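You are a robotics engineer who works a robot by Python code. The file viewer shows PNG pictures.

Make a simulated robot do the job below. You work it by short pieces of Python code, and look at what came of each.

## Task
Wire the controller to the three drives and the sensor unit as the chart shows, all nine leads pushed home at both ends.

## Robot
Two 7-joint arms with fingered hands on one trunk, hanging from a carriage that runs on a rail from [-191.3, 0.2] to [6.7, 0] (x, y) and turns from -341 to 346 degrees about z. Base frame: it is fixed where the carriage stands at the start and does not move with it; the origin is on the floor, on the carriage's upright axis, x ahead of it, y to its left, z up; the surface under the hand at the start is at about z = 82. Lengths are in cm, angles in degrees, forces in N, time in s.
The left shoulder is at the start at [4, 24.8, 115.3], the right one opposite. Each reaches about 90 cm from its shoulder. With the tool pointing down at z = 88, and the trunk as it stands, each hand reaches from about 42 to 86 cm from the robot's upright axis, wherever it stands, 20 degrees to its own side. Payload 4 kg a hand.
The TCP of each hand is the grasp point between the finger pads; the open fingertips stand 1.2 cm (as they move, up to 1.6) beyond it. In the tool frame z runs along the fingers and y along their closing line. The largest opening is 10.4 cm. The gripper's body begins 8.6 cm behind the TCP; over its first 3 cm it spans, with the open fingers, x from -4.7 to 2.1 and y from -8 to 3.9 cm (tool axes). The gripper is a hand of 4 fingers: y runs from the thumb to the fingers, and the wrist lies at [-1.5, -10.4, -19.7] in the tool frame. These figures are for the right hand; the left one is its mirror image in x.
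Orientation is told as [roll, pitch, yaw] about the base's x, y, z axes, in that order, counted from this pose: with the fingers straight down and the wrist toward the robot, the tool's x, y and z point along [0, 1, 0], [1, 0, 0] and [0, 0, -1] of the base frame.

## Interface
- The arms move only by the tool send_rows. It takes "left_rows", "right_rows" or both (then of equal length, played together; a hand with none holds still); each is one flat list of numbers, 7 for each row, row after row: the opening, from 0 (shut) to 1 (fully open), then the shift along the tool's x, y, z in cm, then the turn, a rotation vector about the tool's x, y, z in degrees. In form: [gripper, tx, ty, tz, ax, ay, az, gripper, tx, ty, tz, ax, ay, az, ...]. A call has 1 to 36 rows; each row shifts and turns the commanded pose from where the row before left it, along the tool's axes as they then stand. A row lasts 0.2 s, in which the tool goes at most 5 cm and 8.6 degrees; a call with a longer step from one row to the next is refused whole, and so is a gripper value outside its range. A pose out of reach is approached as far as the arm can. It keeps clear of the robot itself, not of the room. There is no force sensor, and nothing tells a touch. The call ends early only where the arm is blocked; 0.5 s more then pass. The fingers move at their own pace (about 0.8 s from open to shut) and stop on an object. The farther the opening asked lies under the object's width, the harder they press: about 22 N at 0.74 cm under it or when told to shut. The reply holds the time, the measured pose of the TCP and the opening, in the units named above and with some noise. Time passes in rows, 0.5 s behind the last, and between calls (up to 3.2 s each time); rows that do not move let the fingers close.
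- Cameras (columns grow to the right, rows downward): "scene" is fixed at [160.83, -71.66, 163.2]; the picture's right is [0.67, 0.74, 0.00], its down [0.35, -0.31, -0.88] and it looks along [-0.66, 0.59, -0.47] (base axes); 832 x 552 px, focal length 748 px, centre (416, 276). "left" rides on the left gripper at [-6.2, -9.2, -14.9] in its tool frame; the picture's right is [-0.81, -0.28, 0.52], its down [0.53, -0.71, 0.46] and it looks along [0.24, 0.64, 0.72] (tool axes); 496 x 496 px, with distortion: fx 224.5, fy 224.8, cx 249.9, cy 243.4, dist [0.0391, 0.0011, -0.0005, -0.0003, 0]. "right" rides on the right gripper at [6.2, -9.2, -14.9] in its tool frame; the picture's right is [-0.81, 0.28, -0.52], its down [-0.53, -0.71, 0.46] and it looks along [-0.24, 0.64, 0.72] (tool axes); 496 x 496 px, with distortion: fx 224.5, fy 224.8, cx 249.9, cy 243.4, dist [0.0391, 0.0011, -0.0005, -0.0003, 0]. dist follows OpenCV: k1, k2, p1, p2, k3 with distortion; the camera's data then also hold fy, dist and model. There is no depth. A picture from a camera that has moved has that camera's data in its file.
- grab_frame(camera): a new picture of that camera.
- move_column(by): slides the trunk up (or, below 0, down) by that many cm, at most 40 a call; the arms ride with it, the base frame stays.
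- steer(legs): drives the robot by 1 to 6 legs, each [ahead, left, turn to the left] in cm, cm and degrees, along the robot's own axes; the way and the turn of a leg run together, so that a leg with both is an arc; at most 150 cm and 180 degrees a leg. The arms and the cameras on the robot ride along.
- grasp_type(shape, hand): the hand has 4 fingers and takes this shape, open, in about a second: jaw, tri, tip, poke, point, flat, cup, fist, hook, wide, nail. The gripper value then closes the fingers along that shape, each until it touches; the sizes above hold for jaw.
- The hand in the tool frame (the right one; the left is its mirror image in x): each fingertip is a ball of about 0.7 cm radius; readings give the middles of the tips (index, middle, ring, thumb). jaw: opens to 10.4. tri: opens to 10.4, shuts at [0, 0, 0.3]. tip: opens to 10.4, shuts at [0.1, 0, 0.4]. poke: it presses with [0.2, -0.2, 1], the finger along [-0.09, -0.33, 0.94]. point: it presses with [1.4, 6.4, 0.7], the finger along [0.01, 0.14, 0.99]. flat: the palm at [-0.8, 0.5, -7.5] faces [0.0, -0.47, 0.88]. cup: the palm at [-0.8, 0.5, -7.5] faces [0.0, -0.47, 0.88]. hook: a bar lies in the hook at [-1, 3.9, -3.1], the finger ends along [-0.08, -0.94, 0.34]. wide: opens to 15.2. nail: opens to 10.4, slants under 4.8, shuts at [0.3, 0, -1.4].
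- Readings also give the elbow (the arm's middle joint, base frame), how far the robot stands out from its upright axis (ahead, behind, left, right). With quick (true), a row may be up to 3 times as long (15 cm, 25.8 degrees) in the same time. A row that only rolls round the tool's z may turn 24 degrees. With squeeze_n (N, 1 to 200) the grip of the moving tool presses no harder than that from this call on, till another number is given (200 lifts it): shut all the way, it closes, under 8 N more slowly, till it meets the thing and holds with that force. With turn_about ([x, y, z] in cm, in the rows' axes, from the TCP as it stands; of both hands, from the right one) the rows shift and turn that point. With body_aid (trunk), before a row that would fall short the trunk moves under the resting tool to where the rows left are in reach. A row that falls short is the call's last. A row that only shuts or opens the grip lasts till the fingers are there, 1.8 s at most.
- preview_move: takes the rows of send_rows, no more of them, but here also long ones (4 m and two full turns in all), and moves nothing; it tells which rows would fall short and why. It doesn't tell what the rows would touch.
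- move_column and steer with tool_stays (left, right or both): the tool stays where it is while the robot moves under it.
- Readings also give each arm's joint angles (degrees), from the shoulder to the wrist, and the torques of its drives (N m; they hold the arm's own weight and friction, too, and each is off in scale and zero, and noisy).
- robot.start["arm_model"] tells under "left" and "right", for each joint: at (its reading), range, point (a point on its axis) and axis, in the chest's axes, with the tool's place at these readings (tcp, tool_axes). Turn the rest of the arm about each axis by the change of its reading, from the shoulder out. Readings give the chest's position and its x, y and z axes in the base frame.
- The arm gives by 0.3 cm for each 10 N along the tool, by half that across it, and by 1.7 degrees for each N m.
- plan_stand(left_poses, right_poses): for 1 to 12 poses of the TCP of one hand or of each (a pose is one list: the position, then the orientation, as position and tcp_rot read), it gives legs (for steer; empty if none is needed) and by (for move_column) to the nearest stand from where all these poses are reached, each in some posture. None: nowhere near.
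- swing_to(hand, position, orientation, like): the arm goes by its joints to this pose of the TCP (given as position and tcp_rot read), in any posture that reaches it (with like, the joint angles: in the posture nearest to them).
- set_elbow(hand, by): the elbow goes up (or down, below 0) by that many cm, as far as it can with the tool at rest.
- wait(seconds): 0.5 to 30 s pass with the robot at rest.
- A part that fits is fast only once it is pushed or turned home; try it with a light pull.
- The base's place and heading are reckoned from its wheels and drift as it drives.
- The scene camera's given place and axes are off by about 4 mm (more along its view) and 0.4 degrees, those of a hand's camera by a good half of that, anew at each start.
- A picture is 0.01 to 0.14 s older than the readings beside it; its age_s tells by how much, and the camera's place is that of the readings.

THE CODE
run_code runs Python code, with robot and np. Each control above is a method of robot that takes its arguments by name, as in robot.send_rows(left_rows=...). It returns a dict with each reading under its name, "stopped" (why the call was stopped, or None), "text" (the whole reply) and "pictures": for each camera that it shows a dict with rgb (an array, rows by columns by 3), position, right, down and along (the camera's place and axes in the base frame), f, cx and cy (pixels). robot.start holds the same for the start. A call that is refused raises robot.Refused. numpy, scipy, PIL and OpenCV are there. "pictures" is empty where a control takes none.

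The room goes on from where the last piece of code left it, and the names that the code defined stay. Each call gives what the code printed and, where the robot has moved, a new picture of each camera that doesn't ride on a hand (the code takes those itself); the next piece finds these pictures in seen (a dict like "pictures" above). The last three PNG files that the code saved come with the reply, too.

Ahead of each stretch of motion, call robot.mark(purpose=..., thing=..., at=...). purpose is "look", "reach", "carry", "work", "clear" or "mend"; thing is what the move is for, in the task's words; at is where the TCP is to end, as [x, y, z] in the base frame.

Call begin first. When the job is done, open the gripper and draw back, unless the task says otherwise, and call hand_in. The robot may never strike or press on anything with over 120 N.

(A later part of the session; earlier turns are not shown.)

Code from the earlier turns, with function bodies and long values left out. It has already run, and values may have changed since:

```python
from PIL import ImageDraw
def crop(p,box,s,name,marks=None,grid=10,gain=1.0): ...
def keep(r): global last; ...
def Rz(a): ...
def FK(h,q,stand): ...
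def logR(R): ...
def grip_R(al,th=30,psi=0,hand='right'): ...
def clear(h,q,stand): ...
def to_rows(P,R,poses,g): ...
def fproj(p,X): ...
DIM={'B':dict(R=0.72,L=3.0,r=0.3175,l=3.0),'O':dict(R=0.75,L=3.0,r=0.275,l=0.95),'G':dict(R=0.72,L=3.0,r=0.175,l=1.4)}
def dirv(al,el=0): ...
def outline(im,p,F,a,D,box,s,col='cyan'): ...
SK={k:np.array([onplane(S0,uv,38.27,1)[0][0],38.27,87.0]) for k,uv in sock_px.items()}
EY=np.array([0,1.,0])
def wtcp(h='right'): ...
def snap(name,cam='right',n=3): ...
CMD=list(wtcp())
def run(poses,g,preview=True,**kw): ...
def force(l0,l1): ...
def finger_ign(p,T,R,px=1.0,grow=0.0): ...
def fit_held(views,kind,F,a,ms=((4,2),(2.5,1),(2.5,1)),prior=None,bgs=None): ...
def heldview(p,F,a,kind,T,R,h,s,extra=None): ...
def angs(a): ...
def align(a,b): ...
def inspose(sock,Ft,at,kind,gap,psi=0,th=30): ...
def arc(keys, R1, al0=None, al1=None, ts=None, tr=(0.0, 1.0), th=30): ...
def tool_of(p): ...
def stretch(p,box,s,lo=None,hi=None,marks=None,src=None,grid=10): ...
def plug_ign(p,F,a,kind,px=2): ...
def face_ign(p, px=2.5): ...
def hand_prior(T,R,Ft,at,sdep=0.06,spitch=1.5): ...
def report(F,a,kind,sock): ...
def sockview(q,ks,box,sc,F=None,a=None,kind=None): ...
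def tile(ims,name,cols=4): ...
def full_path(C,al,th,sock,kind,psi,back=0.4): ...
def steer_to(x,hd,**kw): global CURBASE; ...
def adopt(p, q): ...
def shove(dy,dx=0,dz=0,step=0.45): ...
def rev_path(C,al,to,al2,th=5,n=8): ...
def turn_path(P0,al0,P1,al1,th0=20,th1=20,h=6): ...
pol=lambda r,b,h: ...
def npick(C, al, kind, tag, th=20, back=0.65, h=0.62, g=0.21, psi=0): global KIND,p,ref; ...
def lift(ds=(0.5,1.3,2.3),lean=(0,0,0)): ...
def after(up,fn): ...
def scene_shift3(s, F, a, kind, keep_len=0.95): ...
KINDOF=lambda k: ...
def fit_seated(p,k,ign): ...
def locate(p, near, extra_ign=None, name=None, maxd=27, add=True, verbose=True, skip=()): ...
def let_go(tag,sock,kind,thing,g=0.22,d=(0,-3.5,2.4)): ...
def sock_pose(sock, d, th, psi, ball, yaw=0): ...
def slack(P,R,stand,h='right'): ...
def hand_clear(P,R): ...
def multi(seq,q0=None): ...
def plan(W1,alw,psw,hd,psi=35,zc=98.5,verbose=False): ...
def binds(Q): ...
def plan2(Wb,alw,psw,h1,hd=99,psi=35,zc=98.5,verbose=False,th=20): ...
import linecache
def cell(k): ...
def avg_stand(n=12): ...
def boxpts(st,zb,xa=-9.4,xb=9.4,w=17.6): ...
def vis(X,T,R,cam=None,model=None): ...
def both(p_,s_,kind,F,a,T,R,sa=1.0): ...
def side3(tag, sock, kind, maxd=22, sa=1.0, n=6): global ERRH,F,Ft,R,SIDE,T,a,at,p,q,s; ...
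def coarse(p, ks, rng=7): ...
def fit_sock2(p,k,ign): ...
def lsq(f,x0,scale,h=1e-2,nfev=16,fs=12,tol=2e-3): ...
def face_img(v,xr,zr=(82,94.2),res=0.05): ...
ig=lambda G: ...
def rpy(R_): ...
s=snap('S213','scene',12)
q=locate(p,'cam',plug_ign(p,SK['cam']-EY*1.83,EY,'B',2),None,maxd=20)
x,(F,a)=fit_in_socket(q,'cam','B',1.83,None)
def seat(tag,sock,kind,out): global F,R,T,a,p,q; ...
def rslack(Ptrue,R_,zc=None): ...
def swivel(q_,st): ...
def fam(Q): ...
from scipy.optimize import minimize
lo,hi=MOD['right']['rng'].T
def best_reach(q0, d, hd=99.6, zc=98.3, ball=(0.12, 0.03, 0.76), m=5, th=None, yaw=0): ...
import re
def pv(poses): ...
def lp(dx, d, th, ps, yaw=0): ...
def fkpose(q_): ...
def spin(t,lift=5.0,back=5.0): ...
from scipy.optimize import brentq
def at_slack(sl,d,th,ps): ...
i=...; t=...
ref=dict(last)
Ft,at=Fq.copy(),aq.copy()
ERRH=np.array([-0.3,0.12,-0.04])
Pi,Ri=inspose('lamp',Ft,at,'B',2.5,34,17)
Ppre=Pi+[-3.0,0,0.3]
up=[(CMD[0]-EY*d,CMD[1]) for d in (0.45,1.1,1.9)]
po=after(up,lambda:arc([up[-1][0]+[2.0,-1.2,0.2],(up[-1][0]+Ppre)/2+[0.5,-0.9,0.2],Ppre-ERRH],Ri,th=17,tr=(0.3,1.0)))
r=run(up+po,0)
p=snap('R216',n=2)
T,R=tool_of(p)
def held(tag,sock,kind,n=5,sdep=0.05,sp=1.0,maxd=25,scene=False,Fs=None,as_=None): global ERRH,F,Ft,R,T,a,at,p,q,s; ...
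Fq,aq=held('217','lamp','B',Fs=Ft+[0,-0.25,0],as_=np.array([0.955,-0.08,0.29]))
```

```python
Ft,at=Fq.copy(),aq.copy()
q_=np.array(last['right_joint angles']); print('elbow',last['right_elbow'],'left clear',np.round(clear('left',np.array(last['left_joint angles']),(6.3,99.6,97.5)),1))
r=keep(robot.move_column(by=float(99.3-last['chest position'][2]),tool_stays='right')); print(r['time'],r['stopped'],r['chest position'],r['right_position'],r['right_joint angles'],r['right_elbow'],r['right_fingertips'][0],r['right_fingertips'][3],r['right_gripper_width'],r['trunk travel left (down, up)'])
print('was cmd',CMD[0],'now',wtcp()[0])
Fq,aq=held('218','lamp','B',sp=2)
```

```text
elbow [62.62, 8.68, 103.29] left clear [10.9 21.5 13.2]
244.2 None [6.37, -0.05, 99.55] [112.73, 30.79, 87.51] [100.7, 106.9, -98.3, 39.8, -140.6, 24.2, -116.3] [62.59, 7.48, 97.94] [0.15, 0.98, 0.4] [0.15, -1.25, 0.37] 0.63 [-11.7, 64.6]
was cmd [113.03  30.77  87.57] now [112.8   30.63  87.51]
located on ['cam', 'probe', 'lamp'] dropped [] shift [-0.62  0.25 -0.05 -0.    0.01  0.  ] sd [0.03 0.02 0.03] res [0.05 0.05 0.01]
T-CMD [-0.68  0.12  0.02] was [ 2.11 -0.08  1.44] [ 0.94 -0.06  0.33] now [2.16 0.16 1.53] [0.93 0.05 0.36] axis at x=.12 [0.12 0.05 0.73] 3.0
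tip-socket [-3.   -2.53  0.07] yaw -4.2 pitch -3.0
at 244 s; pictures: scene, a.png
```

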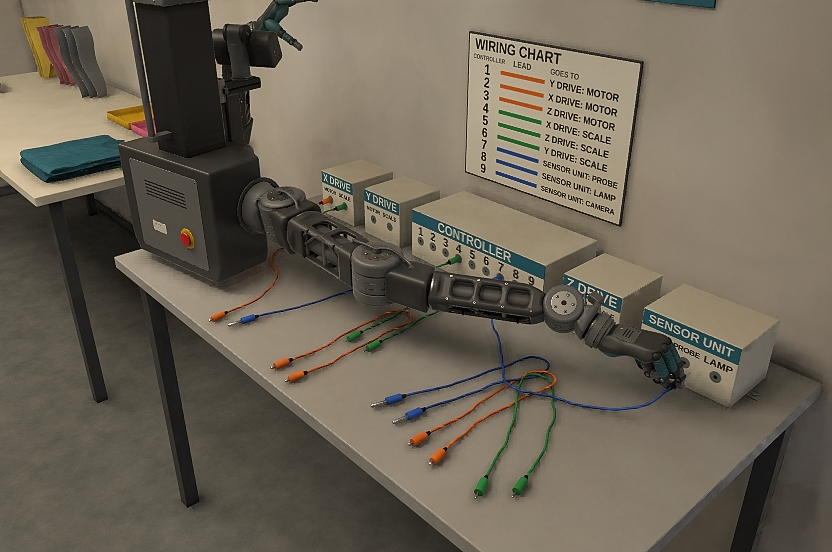

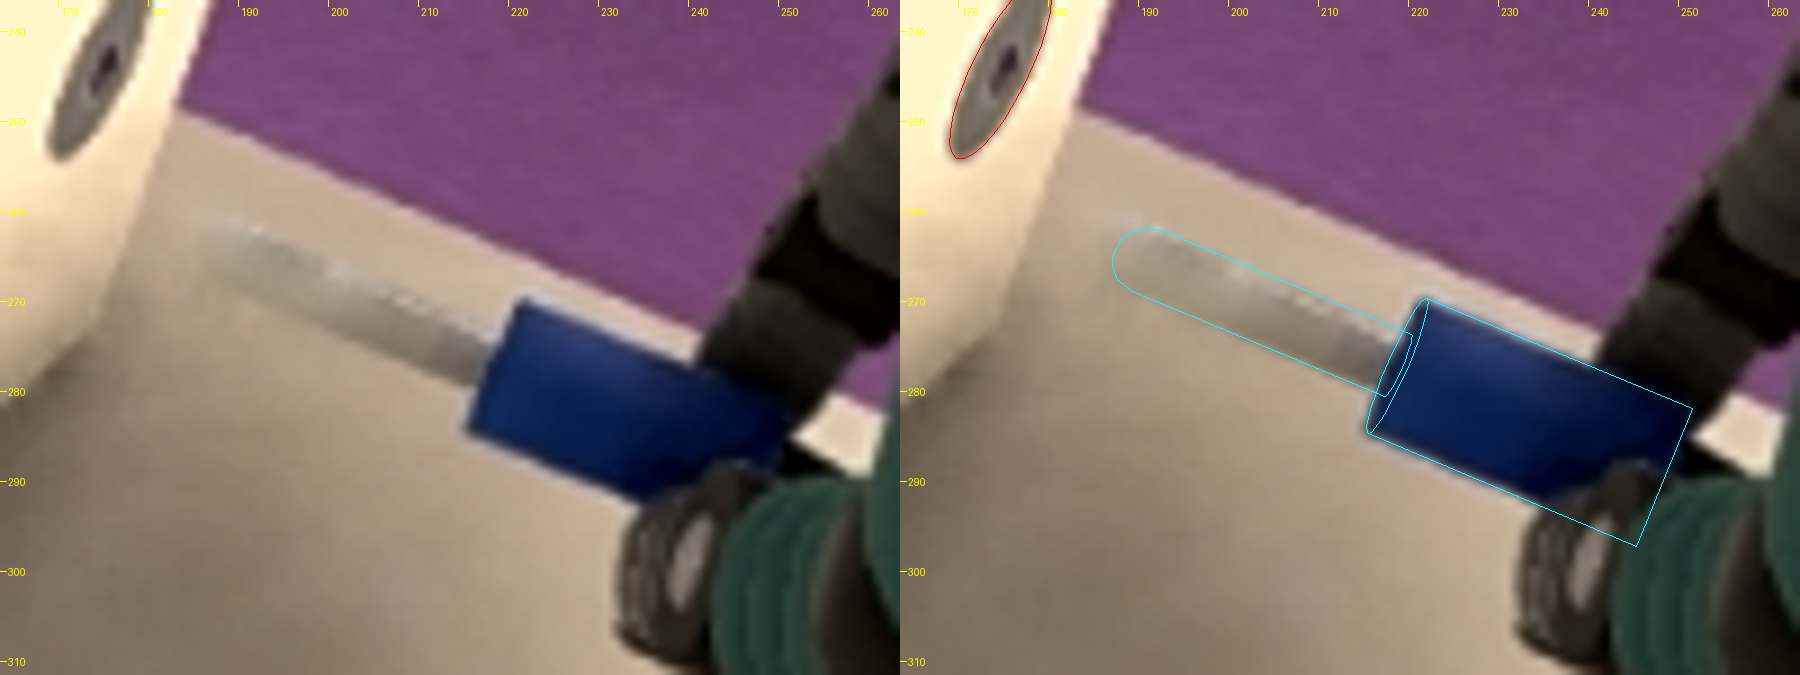

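```python
Ft,at=Fq.copy(),aq.copy()
def st_now():
    c=last['chest position']; A_=last['chest axes']; return (c[0],np.degrees(np.arctan2(A_[0][1],A_[0][0])),c[2])
def fk_now():
    P_,A_,_,_=FK('right',np.array(last['right_joint angles']),st_now()); return P_,A_
Pf,Af=fk_now(); SOFF=T-Pf; print('true-FK',SOFF,np.degrees(logR(R@Af.T)),st_now())
for zc in (99.5,98.3,97.7):
    st=(st_now()[0],st_now()[1],zc)
    for ps in (46,49,52):
        print(zc,ps,[round(float(slack(inspose('lamp',Ft,at,'B',g_,ps,17)[0]-SOFF,inspose('lamp',Ft,at,'B',g_,ps,17)[1],st)),2) for g_ in (2.5,0.8,0,-0.6,-1.1)])
s=snap('S218','scene',12)
c=np.round(fproj(s,F)[0]); box=(c[0]-45,c[1]-45,c[0]+50,c[1]+22); im=stretch(s,box,10,grid=10); im2=im.copy(); outline(im2,s,F,a,DIM['B'],box,10)
d=ImageDraw.Draw(im2)
for tp in np.array(last['right_fingertips']):
    u=fproj(s,T+R@tp)[0]; X_,Y_=(u[0]-box[0]+.5)*10,(u[1]-box[1]+.5)*10; rr=0.72*748/np.linalg.norm(T-s['position'])*10; d.ellipse([X_-rr,Y_-rr,X_+rr,Y_+rr],outline='red')
tile([im2,im,crop(s,(100,215,300,300),4.7,None,gain=1.8,grid=20)],'a.png',2)
```

```text
true-FK [-0.51  0.05  0.05] [0.02 0.02 0.01] (6.37, np.float64(99.60172772250543), 99.55)
99.5 46 [-0.11, -0.47, -0.65, -0.79, -0.92]
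99.5 49 [0.03, -0.33, -0.52, -0.66, -0.78]
99.5 52 [0.09, -0.27, -0.46, -0.6, -0.72]
98.3 46 [0.01, -0.35, -0.53, -0.68, -0.8]
98.3 49 [0.17, -0.2, -0.38, -0.52, -0.65]
98.3 52 [0.25, -0.12, -0.3, -0.45, -0.57]
97.7 46 [0.06, -0.3, -0.48, -0.63, -0.75]
97.7 49 [0.23, -0.14, -0.32, -0.47, -0.59]
97.7 52 [0.32, -0.05, -0.23, -0.38, -0.5]
at 244 s; pictures: a.png
```

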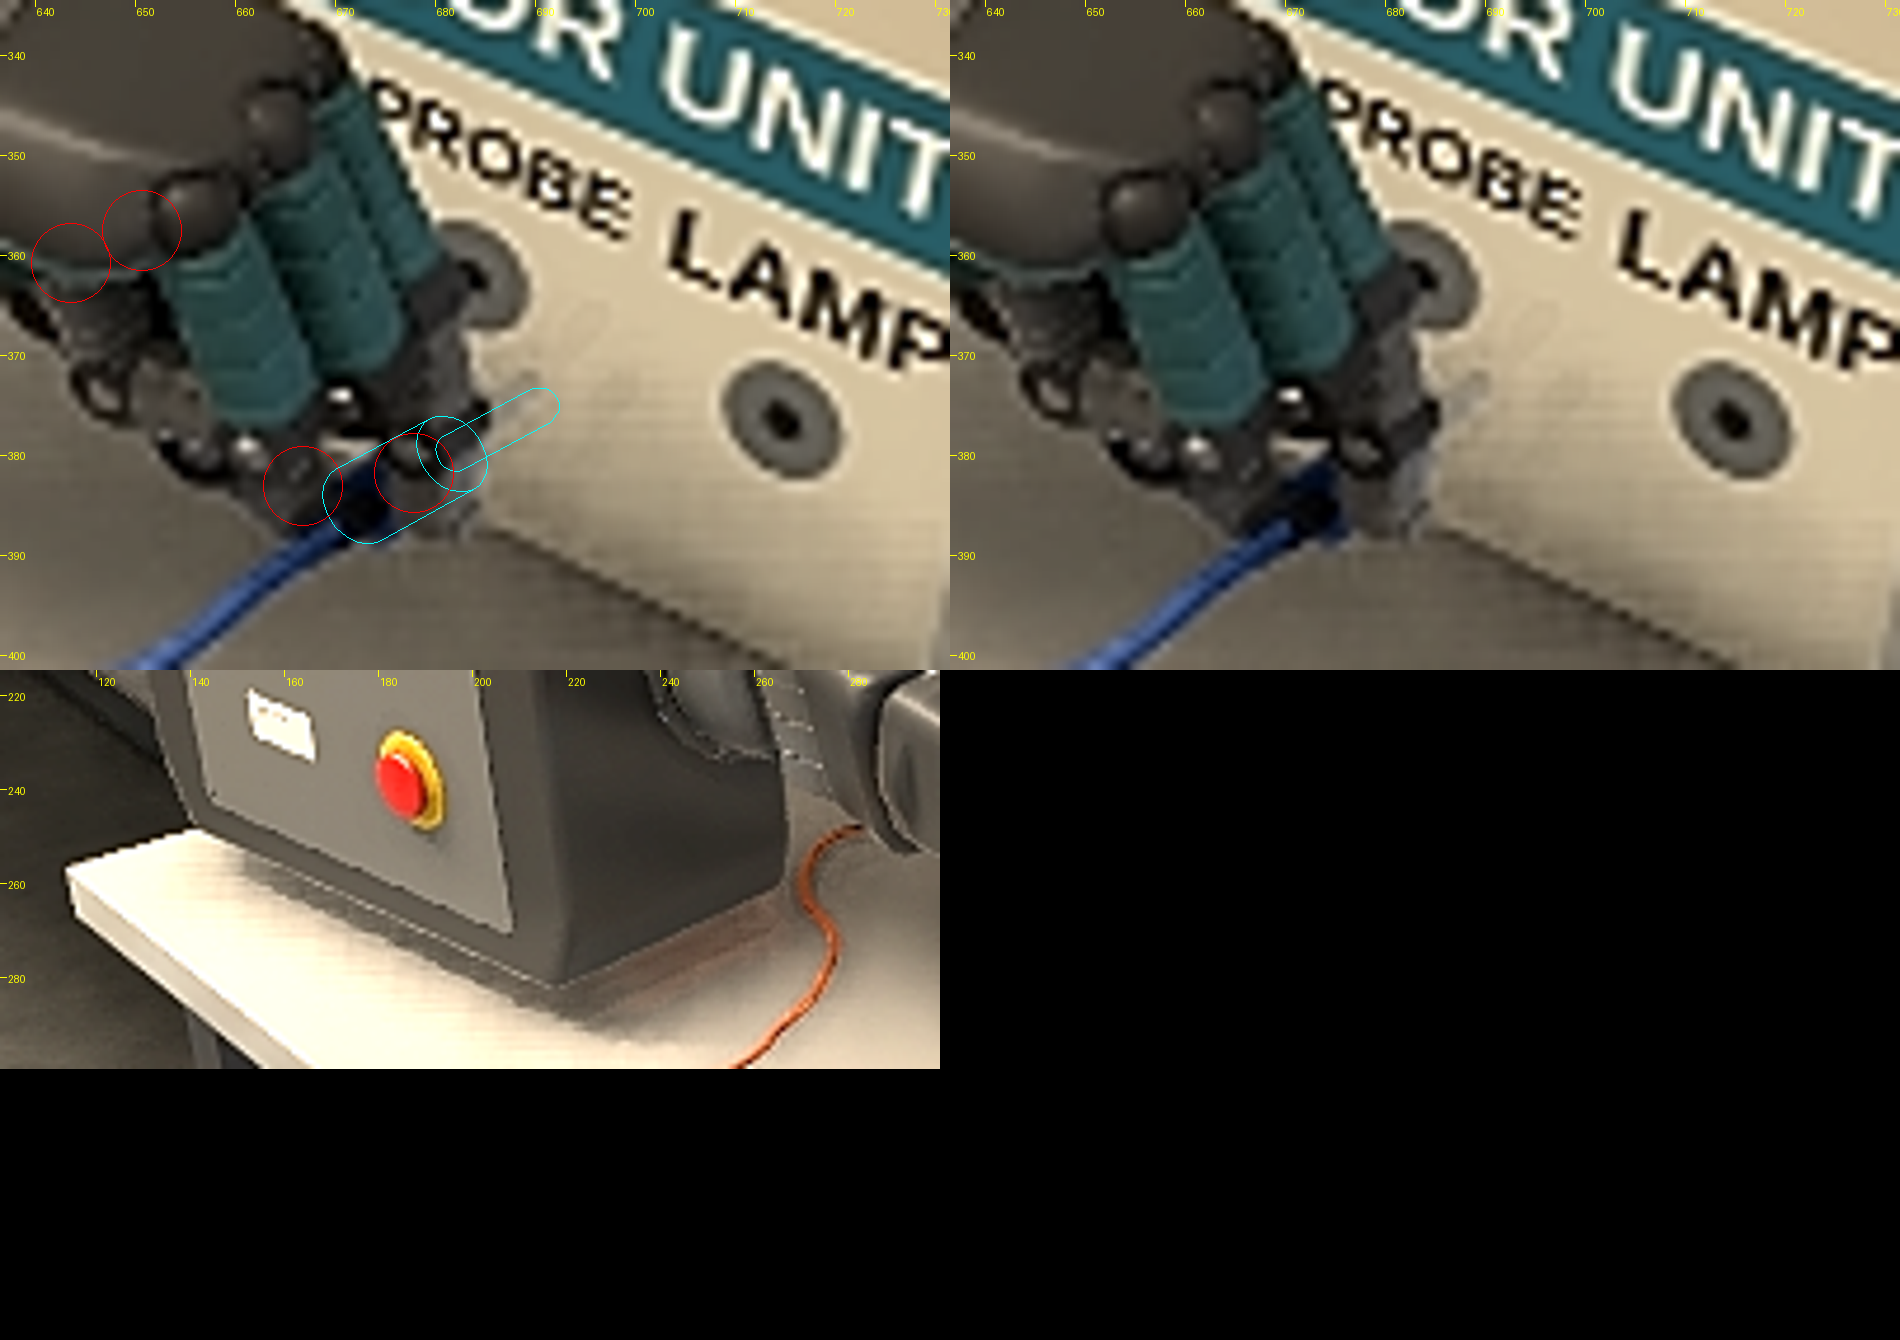

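```python
ks=sorted([k for k in linecache.cache if k.startswith('code')],key=lambda k:int(k[4:]))
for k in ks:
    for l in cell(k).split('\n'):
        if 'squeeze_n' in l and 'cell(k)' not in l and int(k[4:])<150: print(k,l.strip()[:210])
```

```text
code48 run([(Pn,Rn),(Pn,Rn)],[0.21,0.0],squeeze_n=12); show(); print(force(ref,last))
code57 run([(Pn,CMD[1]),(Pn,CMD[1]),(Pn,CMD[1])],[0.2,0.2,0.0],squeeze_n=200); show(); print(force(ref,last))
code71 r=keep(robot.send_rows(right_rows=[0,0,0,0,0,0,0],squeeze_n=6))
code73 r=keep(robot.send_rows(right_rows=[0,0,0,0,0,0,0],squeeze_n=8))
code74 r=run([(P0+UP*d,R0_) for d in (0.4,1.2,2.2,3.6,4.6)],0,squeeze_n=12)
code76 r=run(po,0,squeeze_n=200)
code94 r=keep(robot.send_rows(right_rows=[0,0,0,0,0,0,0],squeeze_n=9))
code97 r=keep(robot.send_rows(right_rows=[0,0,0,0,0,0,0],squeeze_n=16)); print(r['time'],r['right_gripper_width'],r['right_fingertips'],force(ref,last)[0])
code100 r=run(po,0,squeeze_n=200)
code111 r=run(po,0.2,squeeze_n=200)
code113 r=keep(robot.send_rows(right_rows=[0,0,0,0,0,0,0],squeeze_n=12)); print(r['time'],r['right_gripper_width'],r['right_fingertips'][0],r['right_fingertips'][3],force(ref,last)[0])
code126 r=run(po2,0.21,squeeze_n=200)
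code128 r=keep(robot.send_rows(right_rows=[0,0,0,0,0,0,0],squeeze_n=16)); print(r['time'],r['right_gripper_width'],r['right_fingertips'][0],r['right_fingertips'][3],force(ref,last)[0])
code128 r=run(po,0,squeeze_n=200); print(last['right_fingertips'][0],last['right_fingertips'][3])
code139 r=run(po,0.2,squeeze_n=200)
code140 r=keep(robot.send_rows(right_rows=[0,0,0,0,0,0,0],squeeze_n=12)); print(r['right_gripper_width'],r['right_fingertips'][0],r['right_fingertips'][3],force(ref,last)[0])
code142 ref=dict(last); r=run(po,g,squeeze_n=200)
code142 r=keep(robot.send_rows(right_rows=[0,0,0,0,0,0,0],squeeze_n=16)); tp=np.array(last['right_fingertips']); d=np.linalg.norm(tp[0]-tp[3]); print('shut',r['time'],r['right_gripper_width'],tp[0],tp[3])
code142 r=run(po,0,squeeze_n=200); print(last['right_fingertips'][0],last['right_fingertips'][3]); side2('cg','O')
at 244 s; pictures: none, as the robot has not moved
```

```python
at=np.array([0.96,0.02,0.28]); at/=np.linalg.norm(at); Ft=np.array([0.12,0.05,0.73])+at*2.2; print(Ft)
st=st_now(); dRH=R@CMD[1].T
def lpose(dx,gap,ps,yaw=0,dz=0):
    # commanded pose; the pin's tip dx beside the lamp socket's axis, gap before the face, nose turned to +x by yaw
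    ax=dirv(90-yaw); Rr=grip_R(90-yaw,17,ps); R_=align(Rr@at,ax)@Rr
    return SK['lamp']+[dx,-gap,dz]-ax*2.95-R_@Ft-ERRH,dRH.T@R_
def l_at(sl,gap,ps,yaw=0):
    dx=brentq(lambda x_:slack(*lpose(x_,gap,ps,yaw),st)-sl,-8,3); return lpose(dx,gap,ps,yaw),dx
def pv0(poses): return robot.preview_move(right_rows=to_rows(CMD[0],CMD[1],poses,0))['text'].split('\n')[0][:200]
print('slack of cmd',slack(*CMD,st),'of FK',slack(*fk_now(),st),'CMD-FK',CMD[0]-fk_now()[0])
pre=[l_at(1.2,2.3,38)[0],l_at(0.6,2.0,41)[0],l_at(0.25,1.8,43)[0],l_at(0.1,1.6,45)[0]]
sl=np.arange(0,-0.9,-0.03); t=pv0(pre+[l_at(x_,1.5,45)[0] for x_ in sl]); i=int(re.search(r'\(row (\d+)',t).group(1)); print(sl[i-5],t[t.find('('):])
for x_ in (-0.6,-0.8,-1.0): print(x_,pv0(pre+[l_at(0,1.5,45)[0],l_at(x_,1.5,45)[0]])[30:130])
```

```text
[2.23 0.09 1.35]
slack of cmd 2.0246898689326542 of FK 2.210704769904112 CMD-FK [ 0.17 -0.07  0.04]
Traceback (most recent call last):
  File "code214", line 12, in <module>
    sl=np.arange(0,-0.9,-0.03); t=pv0(pre+[l_at(x_,1.5,45)[0] for x_ in sl]); i=int(re.search(r'\(row (\d+)',t).group(1)); print(sl[i-5],t[t.find('('):])
                                                                                    ^^^^^^^^^^^^^^^^^^^^^^^^^^^^^^^^^
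AttributeError: 'NoneType' object has no attribute 'group'
at 244 s; pictures: scene
```

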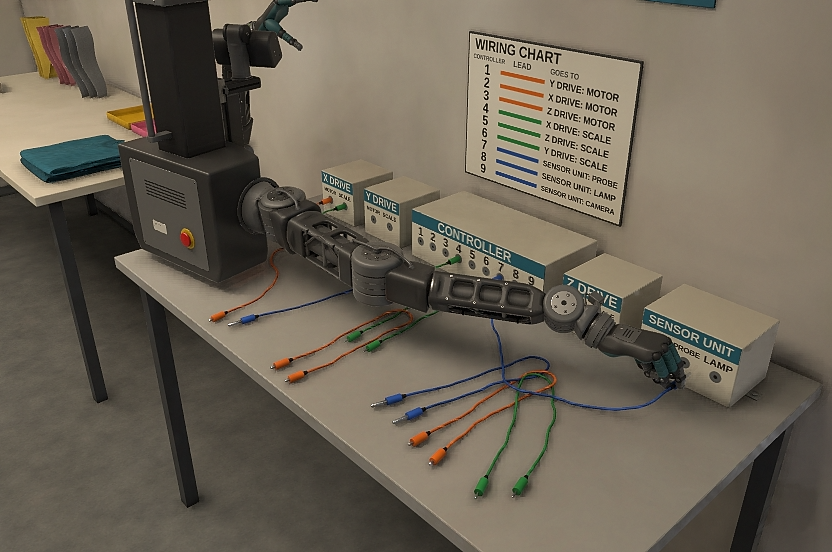

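```python
print(t)
for x_ in (-0.6,-0.8,-1.0,-1.3,-1.6,-2.0,-3.0): print(x_,pv0(pre+[l_at(0,1.5,45)[0],l_at(x_,1.5,45)[0]])[:150])
print(robot.preview_move(right_rows=[0,0,0,0,0,0,0])['text']); print([ (CMD[0]+CMD[1]@np.array(x_)).round(2) for x_ in last['right_fingertips']])
```

```text
every row is in reach
-0.6 right hand would fall short: row 6 (row 6: joint 4 at its end (1 is at the shoulder); short by 0.6 cm and 0.0 degrees; no clear posture reaches the la
-0.8 right hand would fall short: row 6 (row 6: the arm is stretched; short by 0.8 cm and 0.0 degrees; no clear posture reaches the last pose from here; wi
-1.0 right hand would fall short: row 6 (row 6: the arm is stretched; short by 0.9 cm and 0.0 degrees; no clear posture reaches the last pose from here; wi
-1.3 right hand would fall short: row 6 (row 6: joint 4 at its end (1 is at the shoulder); short by 1.3 cm and 0.0 degrees; no clear posture reaches the la
-1.6 right hand would fall short: row 6 (row 6: the arm is stretched; short by 1.6 cm and 0.0 degrees; no clear posture reaches the last pose from here; wi
-2.0 right hand would fall short: row 6 (row 6: the arm is stretched; short by 2.0 cm and 0.0 degrees; no clear posture reaches the last pose from here; wi
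-3.0 right hand would fall short: row 6 (row 6: the arm is stretched; short by 3.0 cm and 0.0 degrees; no clear posture reaches the last pose from here; wi
every row is in reach
right fingertips at the last pose, as now bent (base frame): [[113.8, 31.1, 87.9], [109.5, 28.4, 91.9], [109.4, 26.5, 92.0], [112.0, 31.0, 86.7]]
[array([114.03,  31.04,  87.84]), array([109.85,  28.27,  91.93]), array([109.67,  26.37,  92.02]), array([112.16,  30.99,  86.61])]
at 244 s; pictures: scene
```

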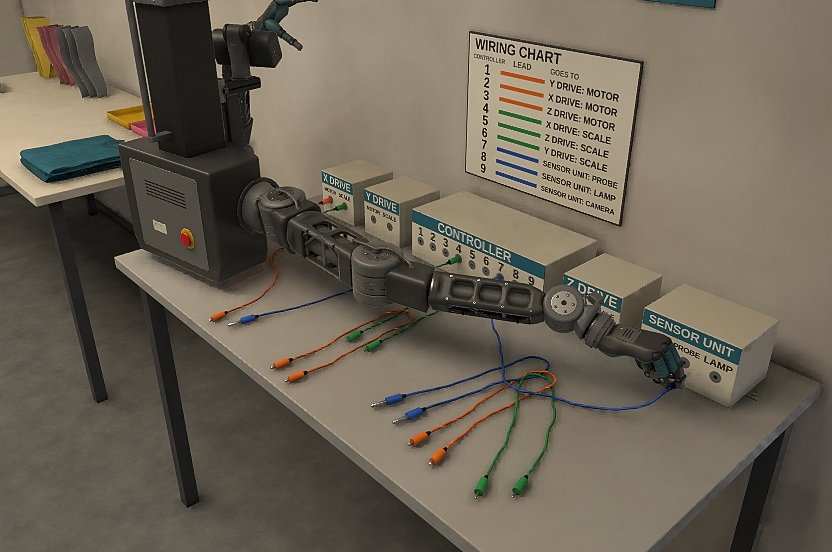

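```python
po=[l_at(1.3,2.35,37.5)[0],l_at(0.65,2.1,40.5)[0],l_at(0.3,1.85,42.5)[0],l_at(0.12,1.65,44)[0],l_at(0.02,1.5,45)[0]]; print(l_at(0.02,1.5,45)[1],hand_clear(*po[-1]).round(1))
r=run(po,0); print(last['right_fingertips'][0],last['right_fingertips'][3],last['right_elbow'],'slack FK %.2f'%slack(*fk_now(),st_now()))
def both2(tag,sock,kind,n=5):
    global p,q,s,T,R,F,a,Ft,at,ERRH,SOFF,dRH
    p=snap('R'+tag,n=n); s=snap('S'+tag,'scene',12); T,R=tool_of(p); q=locate(p,sock,plug_ign(p,T+R@Ft,R@at,kind,4),None,maxd=25); T,R=tool_of(q); ERRH=T-CMD[0]; dRH=R@CMD[1].T; SOFF=T-fk_now()[0]
    fi=finger_ign(q,T,R,1.0,-0.05); gi=face_ign(q,1.5); ig=lambda G: fi(G)|gi(G)
    F,a,e=fit_held([(q,ig)],kind,T+R@Ft,R@at,ms=((5,2.5),(4,2),(3,1),(3,1)),prior=hand_prior(T,R,Ft,at,0.03,0.5))
    Fq,aq=R.T@(F-T),R.T@a; print('T-CMD',ERRH,'true-FK',SOFF,'now',Fq,aq,'axis at x=.12',Fq-aq*(Fq[0]-0.12)/aq[0],'%.1f'%e); report(F,a,kind,sock)
    c=np.round(fproj(q,F)[0]); box=(c[0]-55,c[1]-35,c[0]+40,c[1]+30); c2=np.round(fproj(s,F+a*1.5)[0]); b2=(c2[0]-24,c2[1]-16,c2[0]+23,c2[1]+16); im=stretch(s,b2,18,grid=5); im2=im.copy(); outline(im2,s,F,a,DIM[kind],b2,18)
    tile([stretch(q,box,9),sockview(q,[sock],box,9,F,a,kind),im,im2],'a.png',2); return Fq,aq
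Fq,aq=both2('219','lamp','B')
```

```text
-0.2989223492089284 [ 7.8  5.5  7.9 10.8  6.8  6.5  3.9  5.6  7.5  5.9  3.5  7.   5.5]
t 247.2 cmd [116.03  31.77  87.15] err [0.03 0.02 0.18] [-0.35 -0.15 -0.36] w 0.59 q [64.4, 88.9, -116.6, 11.6, -159.9, 4.9, -47.4] chest [6.2, -0.04, 99.23]
[0.15, 0.98, 0.4] [-0.02, -1.24, 0.22] [61.75, 15.97, 96.57] slack FK 0.00
located on ['probe', 'lamp'] dropped [] shift [-0.5   0.18 -0.02 -0.   -0.02 -0.  ] sd [0.08 0.03 0.03] res [0.04 0.02]
T-CMD [-0.39  0.27  0.  ] true-FK [-0.26  0.15 -0.02] now [2.25 0.03 1.35] [ 0.96 -0.02  0.28] axis at x=.12 [0.12 0.08 0.73] 2.6
tip-socket [-0.13 -1.34 -0.16] yaw 1.5 pitch -1.8
at 247 s; pictures: scene, a.png
```

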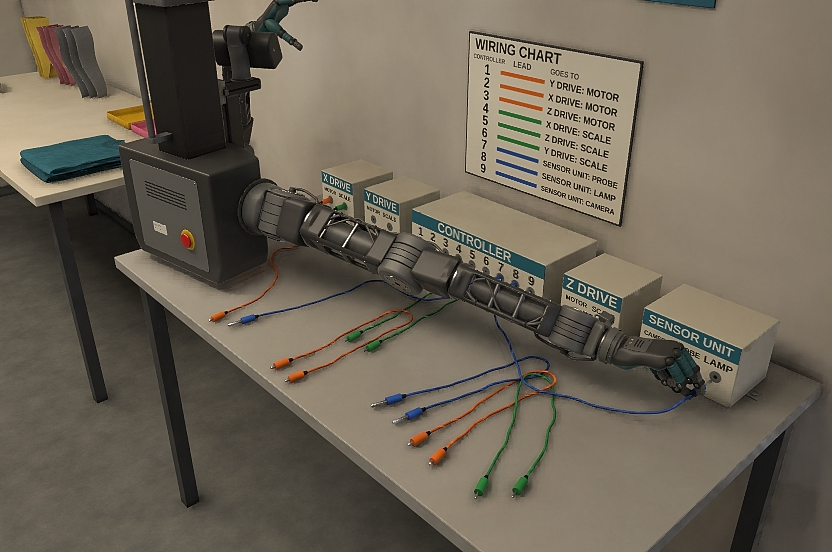

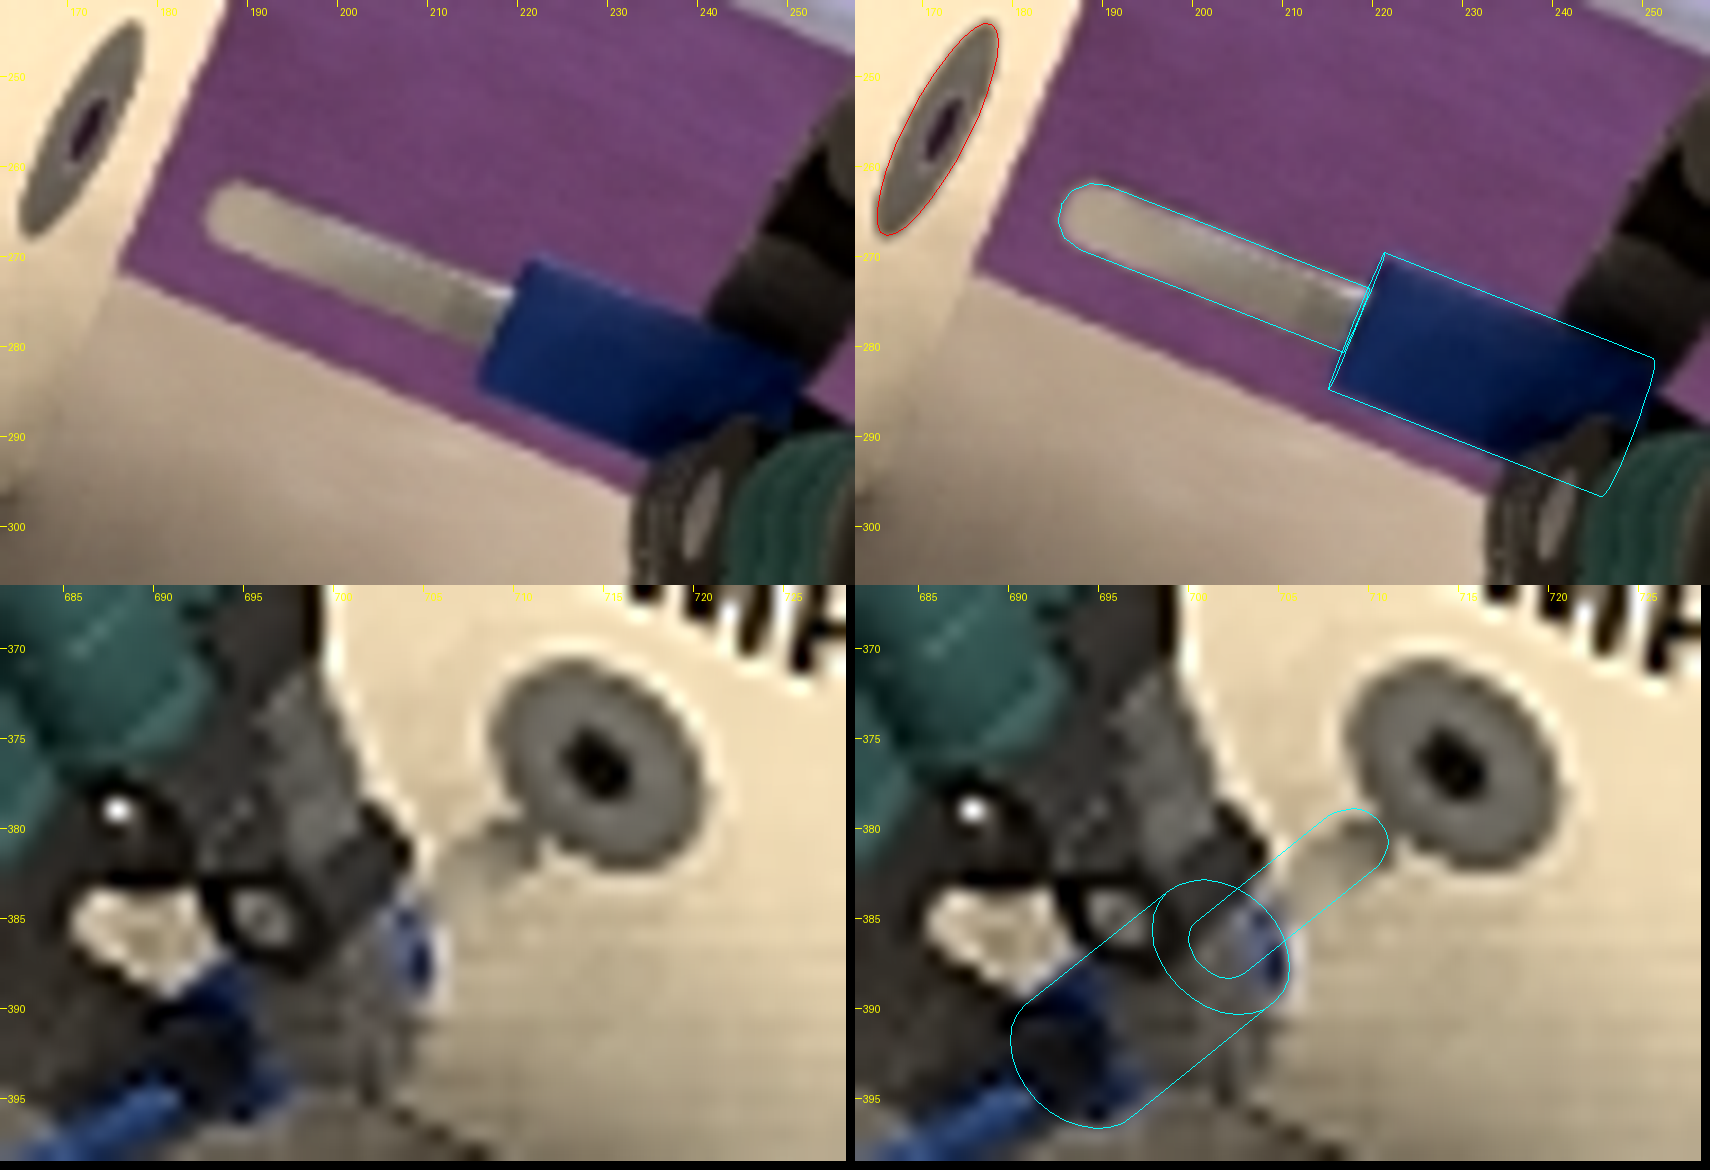

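```python
Ft,at=Fq.copy(),aq.copy(); Tprev,Rprev=T.copy(),R.copy(); fkprev=fk_now()
r=keep(robot.move_column(by=-1.2)); print(r['time'],r['stopped'],r['chest position'],r['right_position'],r['right_joint angles'],r['right_fingertips'][0],r['right_fingertips'][3],r['right_gripper_width'],r['trunk travel left (down, up)'])
def internal():
    # the robot's own commanded pose, from the fingertips that the preview prints for a few probe rows
    tp=np.array(last['right_fingertips']); acc=[]
    for i in range(6):
        d=np.random.default_rng(i).uniform(-0.3,0.3,3).round(3); t=robot.preview_move(right_rows=[0]+[float(v) for v in d]+[0,0,0])['text']; X=np.array(eval(t[t.rfind('[['):t.rfind(']]')+2])); acc.append((X-(tp+d)@CMD[1].T).mean(0))
    return np.mean(acc,0)
CMD[:]=[fk_now()[0],fk_now()[1]]; Pint=internal(); print('internal',Pint,'FK',fk_now()[0],'slack',slack(Pint,CMD[1],st_now()),slack(*fk_now(),st_now()))
s=snap('S220','scene',6); crop(s,(100,215,300,310),8,'a.png',gain=1.8,grid=20)
```

```text
248.1 None [6.33, -0.06, 98.23] [115.95, 31.98, 86.13] [63.2, 88.8, -116.6, 11.7, -162.6, 5.0, -43.4] [0.15, 0.98, 0.4] [-0.02, -1.24, 0.22] 0.59 [-10.5, 65.8]
internal [115.98  31.86  86.  ] FK [115.99  31.92  85.97] slack 0.03350799677394889 0.002760509995141547
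at 248 s; pictures: scene, a.png
```

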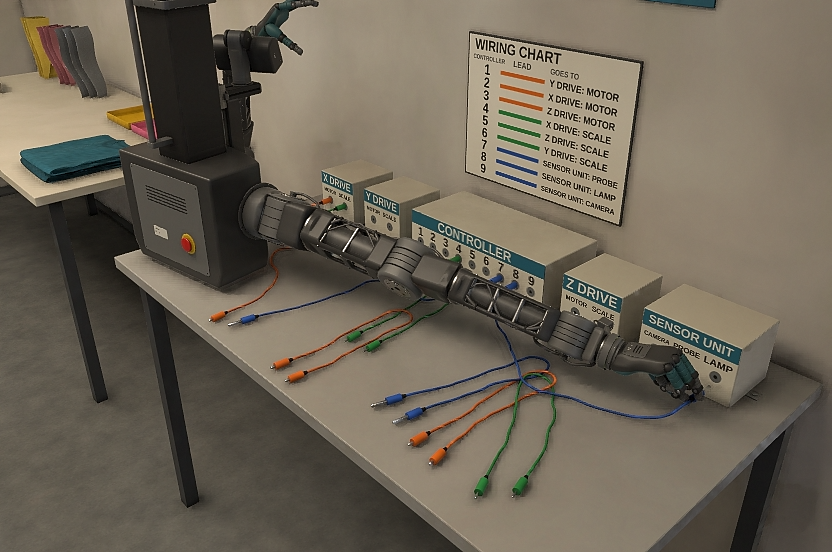

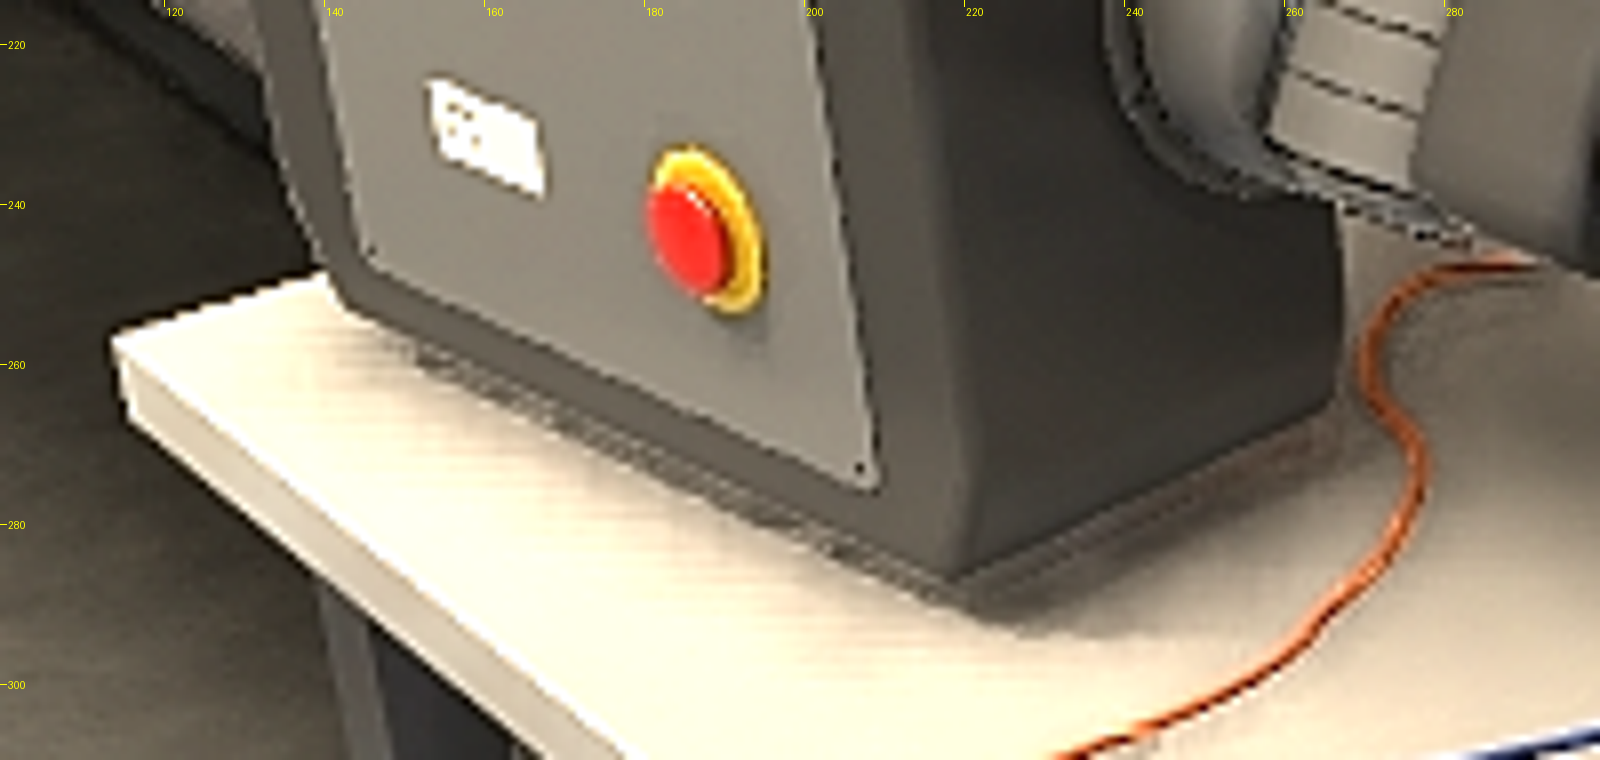

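```python
CMD[0]=Pint.copy()
Fq,aq=both2('221','lamp','B'); Ft,at=Fq.copy(),aq.copy(); st=st_now(); q0=np.array(last['right_joint angles'])
def tipof(q_,SO):
    P_,A_,_,_=FK('right',q_,st); return P_+SO+A_@(Ft+at*2.95),A_@at,P_,A_
def opt(gap,yaw,SO,m=3,qs=None,q4min=8):
    cons=[{'type':'eq','fun':lambda q_:np.r_[tipof(q_,SO)[0][1:]-SK['lamp'][1:]+[gap,0],10*(tipof(q_,SO)[1][[0,2]]-dirv(90-yaw)[[0,2]])]}]
    qs=q0 if qs is None else qs; b=list(zip(lo+[m,m,m,q4min-2,m,m,m],hi-m))
    r=minimize(lambda q_:-tipof(q_,SO)[0][0]+2e-6*((q_-qs)**2).sum(),qs,bounds=b,constraints=cons,method='SLSQP',options=dict(maxiter=400,ftol=1e-9))
    t_,a_,P_,A_=tipof(r.x,SO); cam_=P_+SO+A_@np.array([6.2,-9.2,-14.9])
    return r.x,'tip dx %.2f psi %.0f cam %s q %s'%(t_[0]-SK['lamp'][0],np.degrees(np.arcsin(A_[2,1])),cam_.round(1),r.x.round(0))
for gap in (0,-0.9):
    for yaw in (0,1.5,3): print(gap,yaw,opt(gap,yaw,SOFF)[1])
```

```text
located on ['probe', 'lamp'] dropped [] shift [-0.38  0.08 -0.1  -0.01 -0.04  0.09] sd [0.1  0.03 0.03] res [0.1  0.04]
T-CMD [-0.4   0.15  0.03] true-FK [-0.41  0.09  0.06] now [2.23 0.02 1.37] [ 0.96 -0.03  0.29] axis at x=.12 [0.12 0.09 0.74] 3.0
tip-socket [-0.18 -1.38 -1.32] yaw 1.7 pitch -2.3
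0 0 tip dx -0.01 psi 49 cam [97.5 35.3 90.8] q [  69.   85. -144.    8. -161.    8.  -22.]
0 1.5 tip dx 0.22 psi 52 cam [97.4 35.8 89.7] q [  64.   83. -144.    8. -161.   13.  -17.]
0 3 tip dx 0.36 psi 53 cam [97.4 36.3 89.5] q [  70.   84. -144.   10. -161.   16.  -23.]
-0.9 0 tip dx -0.24 psi 50 cam [97.2 36.2 90.5] q [  70.   84. -144.    8. -161.   10.  -22.]
-0.9 1.5 tip dx -0.04 psi 52 cam [97.1 36.7 89.7] q [  67.   83. -144.    9. -161.   14.  -21.]
-0.9 3 tip dx 0.08 psi 53 cam [97.2 37.2 89.5] q [  71.   83. -143.   10. -161.   17.  -26.]
at 248 s; pictures: a.png
```

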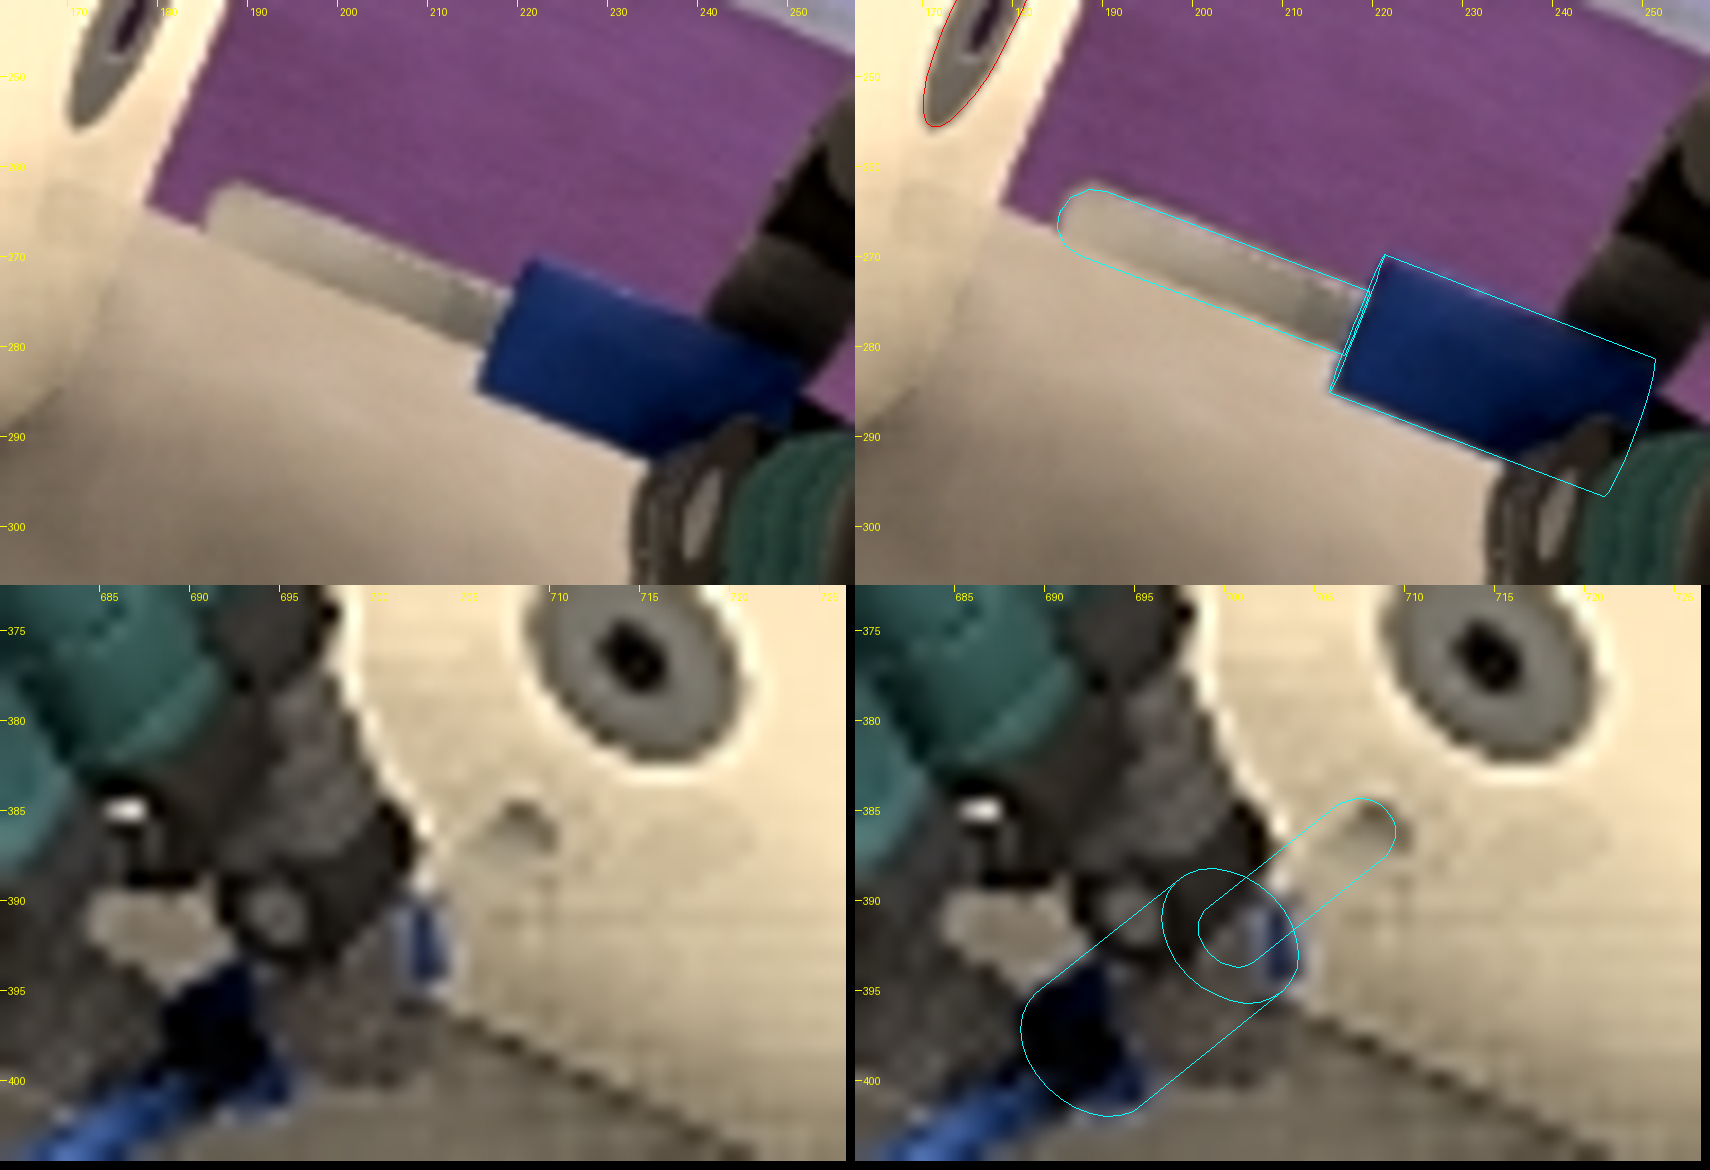

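```python
SO=SOFF+[0.10,0,0]; a_w=Rz(-1.3)@(R@at); at=R.T@a_w; Ft=np.array([0.12,0.09,0.74])+at*2.2; print(Ft,at,tipof(q0,SO)[0]-SK['lamp'],angs(tipof(q0,SO)[1]))
def sol(dx,gap,dz,yaw,pitch,qs,SO,m=3.0):
    ax=dirv(90-yaw,pitch)
    cons=[{'type':'eq','fun':lambda q_:np.r_[tipof(q_,SO)[0]-SK['lamp']-[dx,-gap,dz],10*(tipof(q_,SO)[1][[0,2]]-ax[[0,2]])]}]
    r=minimize(lambda q_:1e-3*((q_-qs)**2*[1,1,1,6,1,1,1]).sum(),qs,bounds=list(zip(lo+[m,m,m,6,m,m,m],hi-m)),constraints=cons,method='SLSQP',options=dict(maxiter=500,ftol=1e-9))
    return r.x,r.success
qs=q0.copy(); QP=[]
for dx,gap,dz,yaw,pitch in ((0.02,1.2,-0.8,0.3,-1.5),(0.02,0.9,-0.25,1.0,-0.6),(0,0.65,0,1.5,0),(0,0.1,0,1.5,0),(0,-0.4,0,1.8,0),(0,-0.9,0,2.2,0)):
    qs,ok=sol(dx,gap,dz,yaw,pitch,qs,SO); QP.append(qs); t_,a_,P_,A_=tipof(qs,SO); print(gap,ok,qs.round(0),'psi %.1f slack %.2f'%(np.degrees(np.arcsin(A_[2,1])),slack(P_,A_,st)))
dP=CMD[0]-fk_now()[0]
po=[(tipof(q_,SO)[2]+dP,tipof(q_,SO)[3]) for q_ in QP]; print(pv0(po))
```

```text
[2.22 0.06 1.41] [ 0.95 -0.02  0.3 ] [ 0.04 -1.38 -1.34] [90.38 -2.47]
1.2 True [  67.   92. -109.   16. -161.    8.  -56.] psi 44.5 slack 0.09
0.9 True [  69.   92. -105.   18. -161.   10.  -60.] psi 44.5 slack 0.15
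0.65 True [  70.   93. -104.   19. -161.   11.  -61.] psi 44.5 slack 0.19
0.1 True [  68.   91. -105.   16. -161.   10.  -59.] psi 45.1 slack 0.08
-0.4 True [  67.   88. -107.   13. -161.   10.  -56.] psi 45.9 slack 0.02
-0.9 True [  66.   85. -116.    9. -161.   10.  -46.] psi 47.5 slack 0.00
every row is in reach
at 248 s; pictures: scene
```

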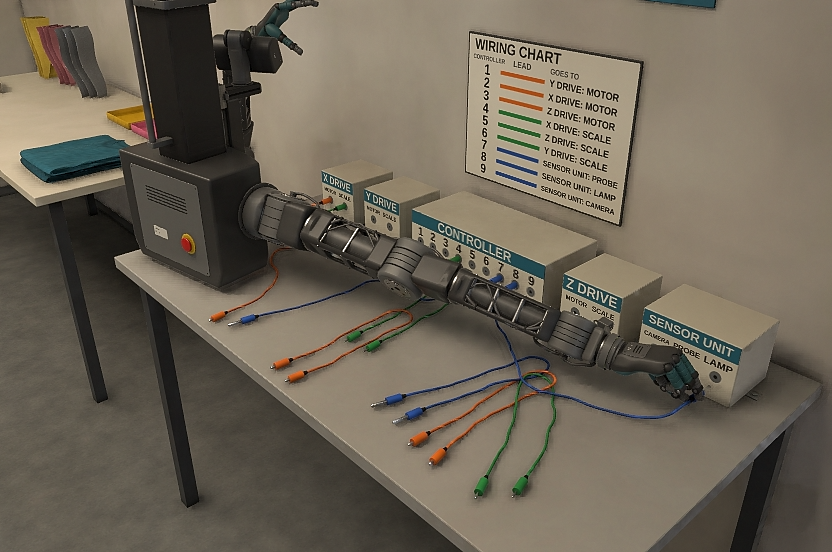

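```python
r=run(po[:3],0); print(last['right_fingertips'][0],last['right_fingertips'][3],'slack FK %.2f'%slack(*fk_now(),st_now()))
Fq,aq=both2('222','lamp','B')
```

```text
t 249.0 cmd [115.76  32.59  87.11] err [ 0.1  -0.21  0.04] [ 0.14 -0.1   0.08] w 0.59 q [72.2, 92.2, -107.6, 18.3, -162.0, 10.7, -59.0] chest [6.3, -0.04, 98.57]
[0.15, 0.98, 0.4] [-0.02, -1.24, 0.22] slack FK 0.16
located on ['probe', 'lamp'] dropped [] shift [-0.63  0.17  0.01  0.   -0.05  0.15] sd [0.1  0.03 0.04] res [0.15 0.08]
T-CMD [-0.56  0.01  0.02] true-FK [-0.56 -0.06 -0.11] now [2.23 0.05 1.39] [ 0.95 -0.01  0.3 ] axis at x=.12 [0.12 0.07 0.73] 3.7
tip-socket [-0.3  -0.78  0.04] yaw -1.3 pitch 0.7
at 249 s; pictures: scene, a.png
```

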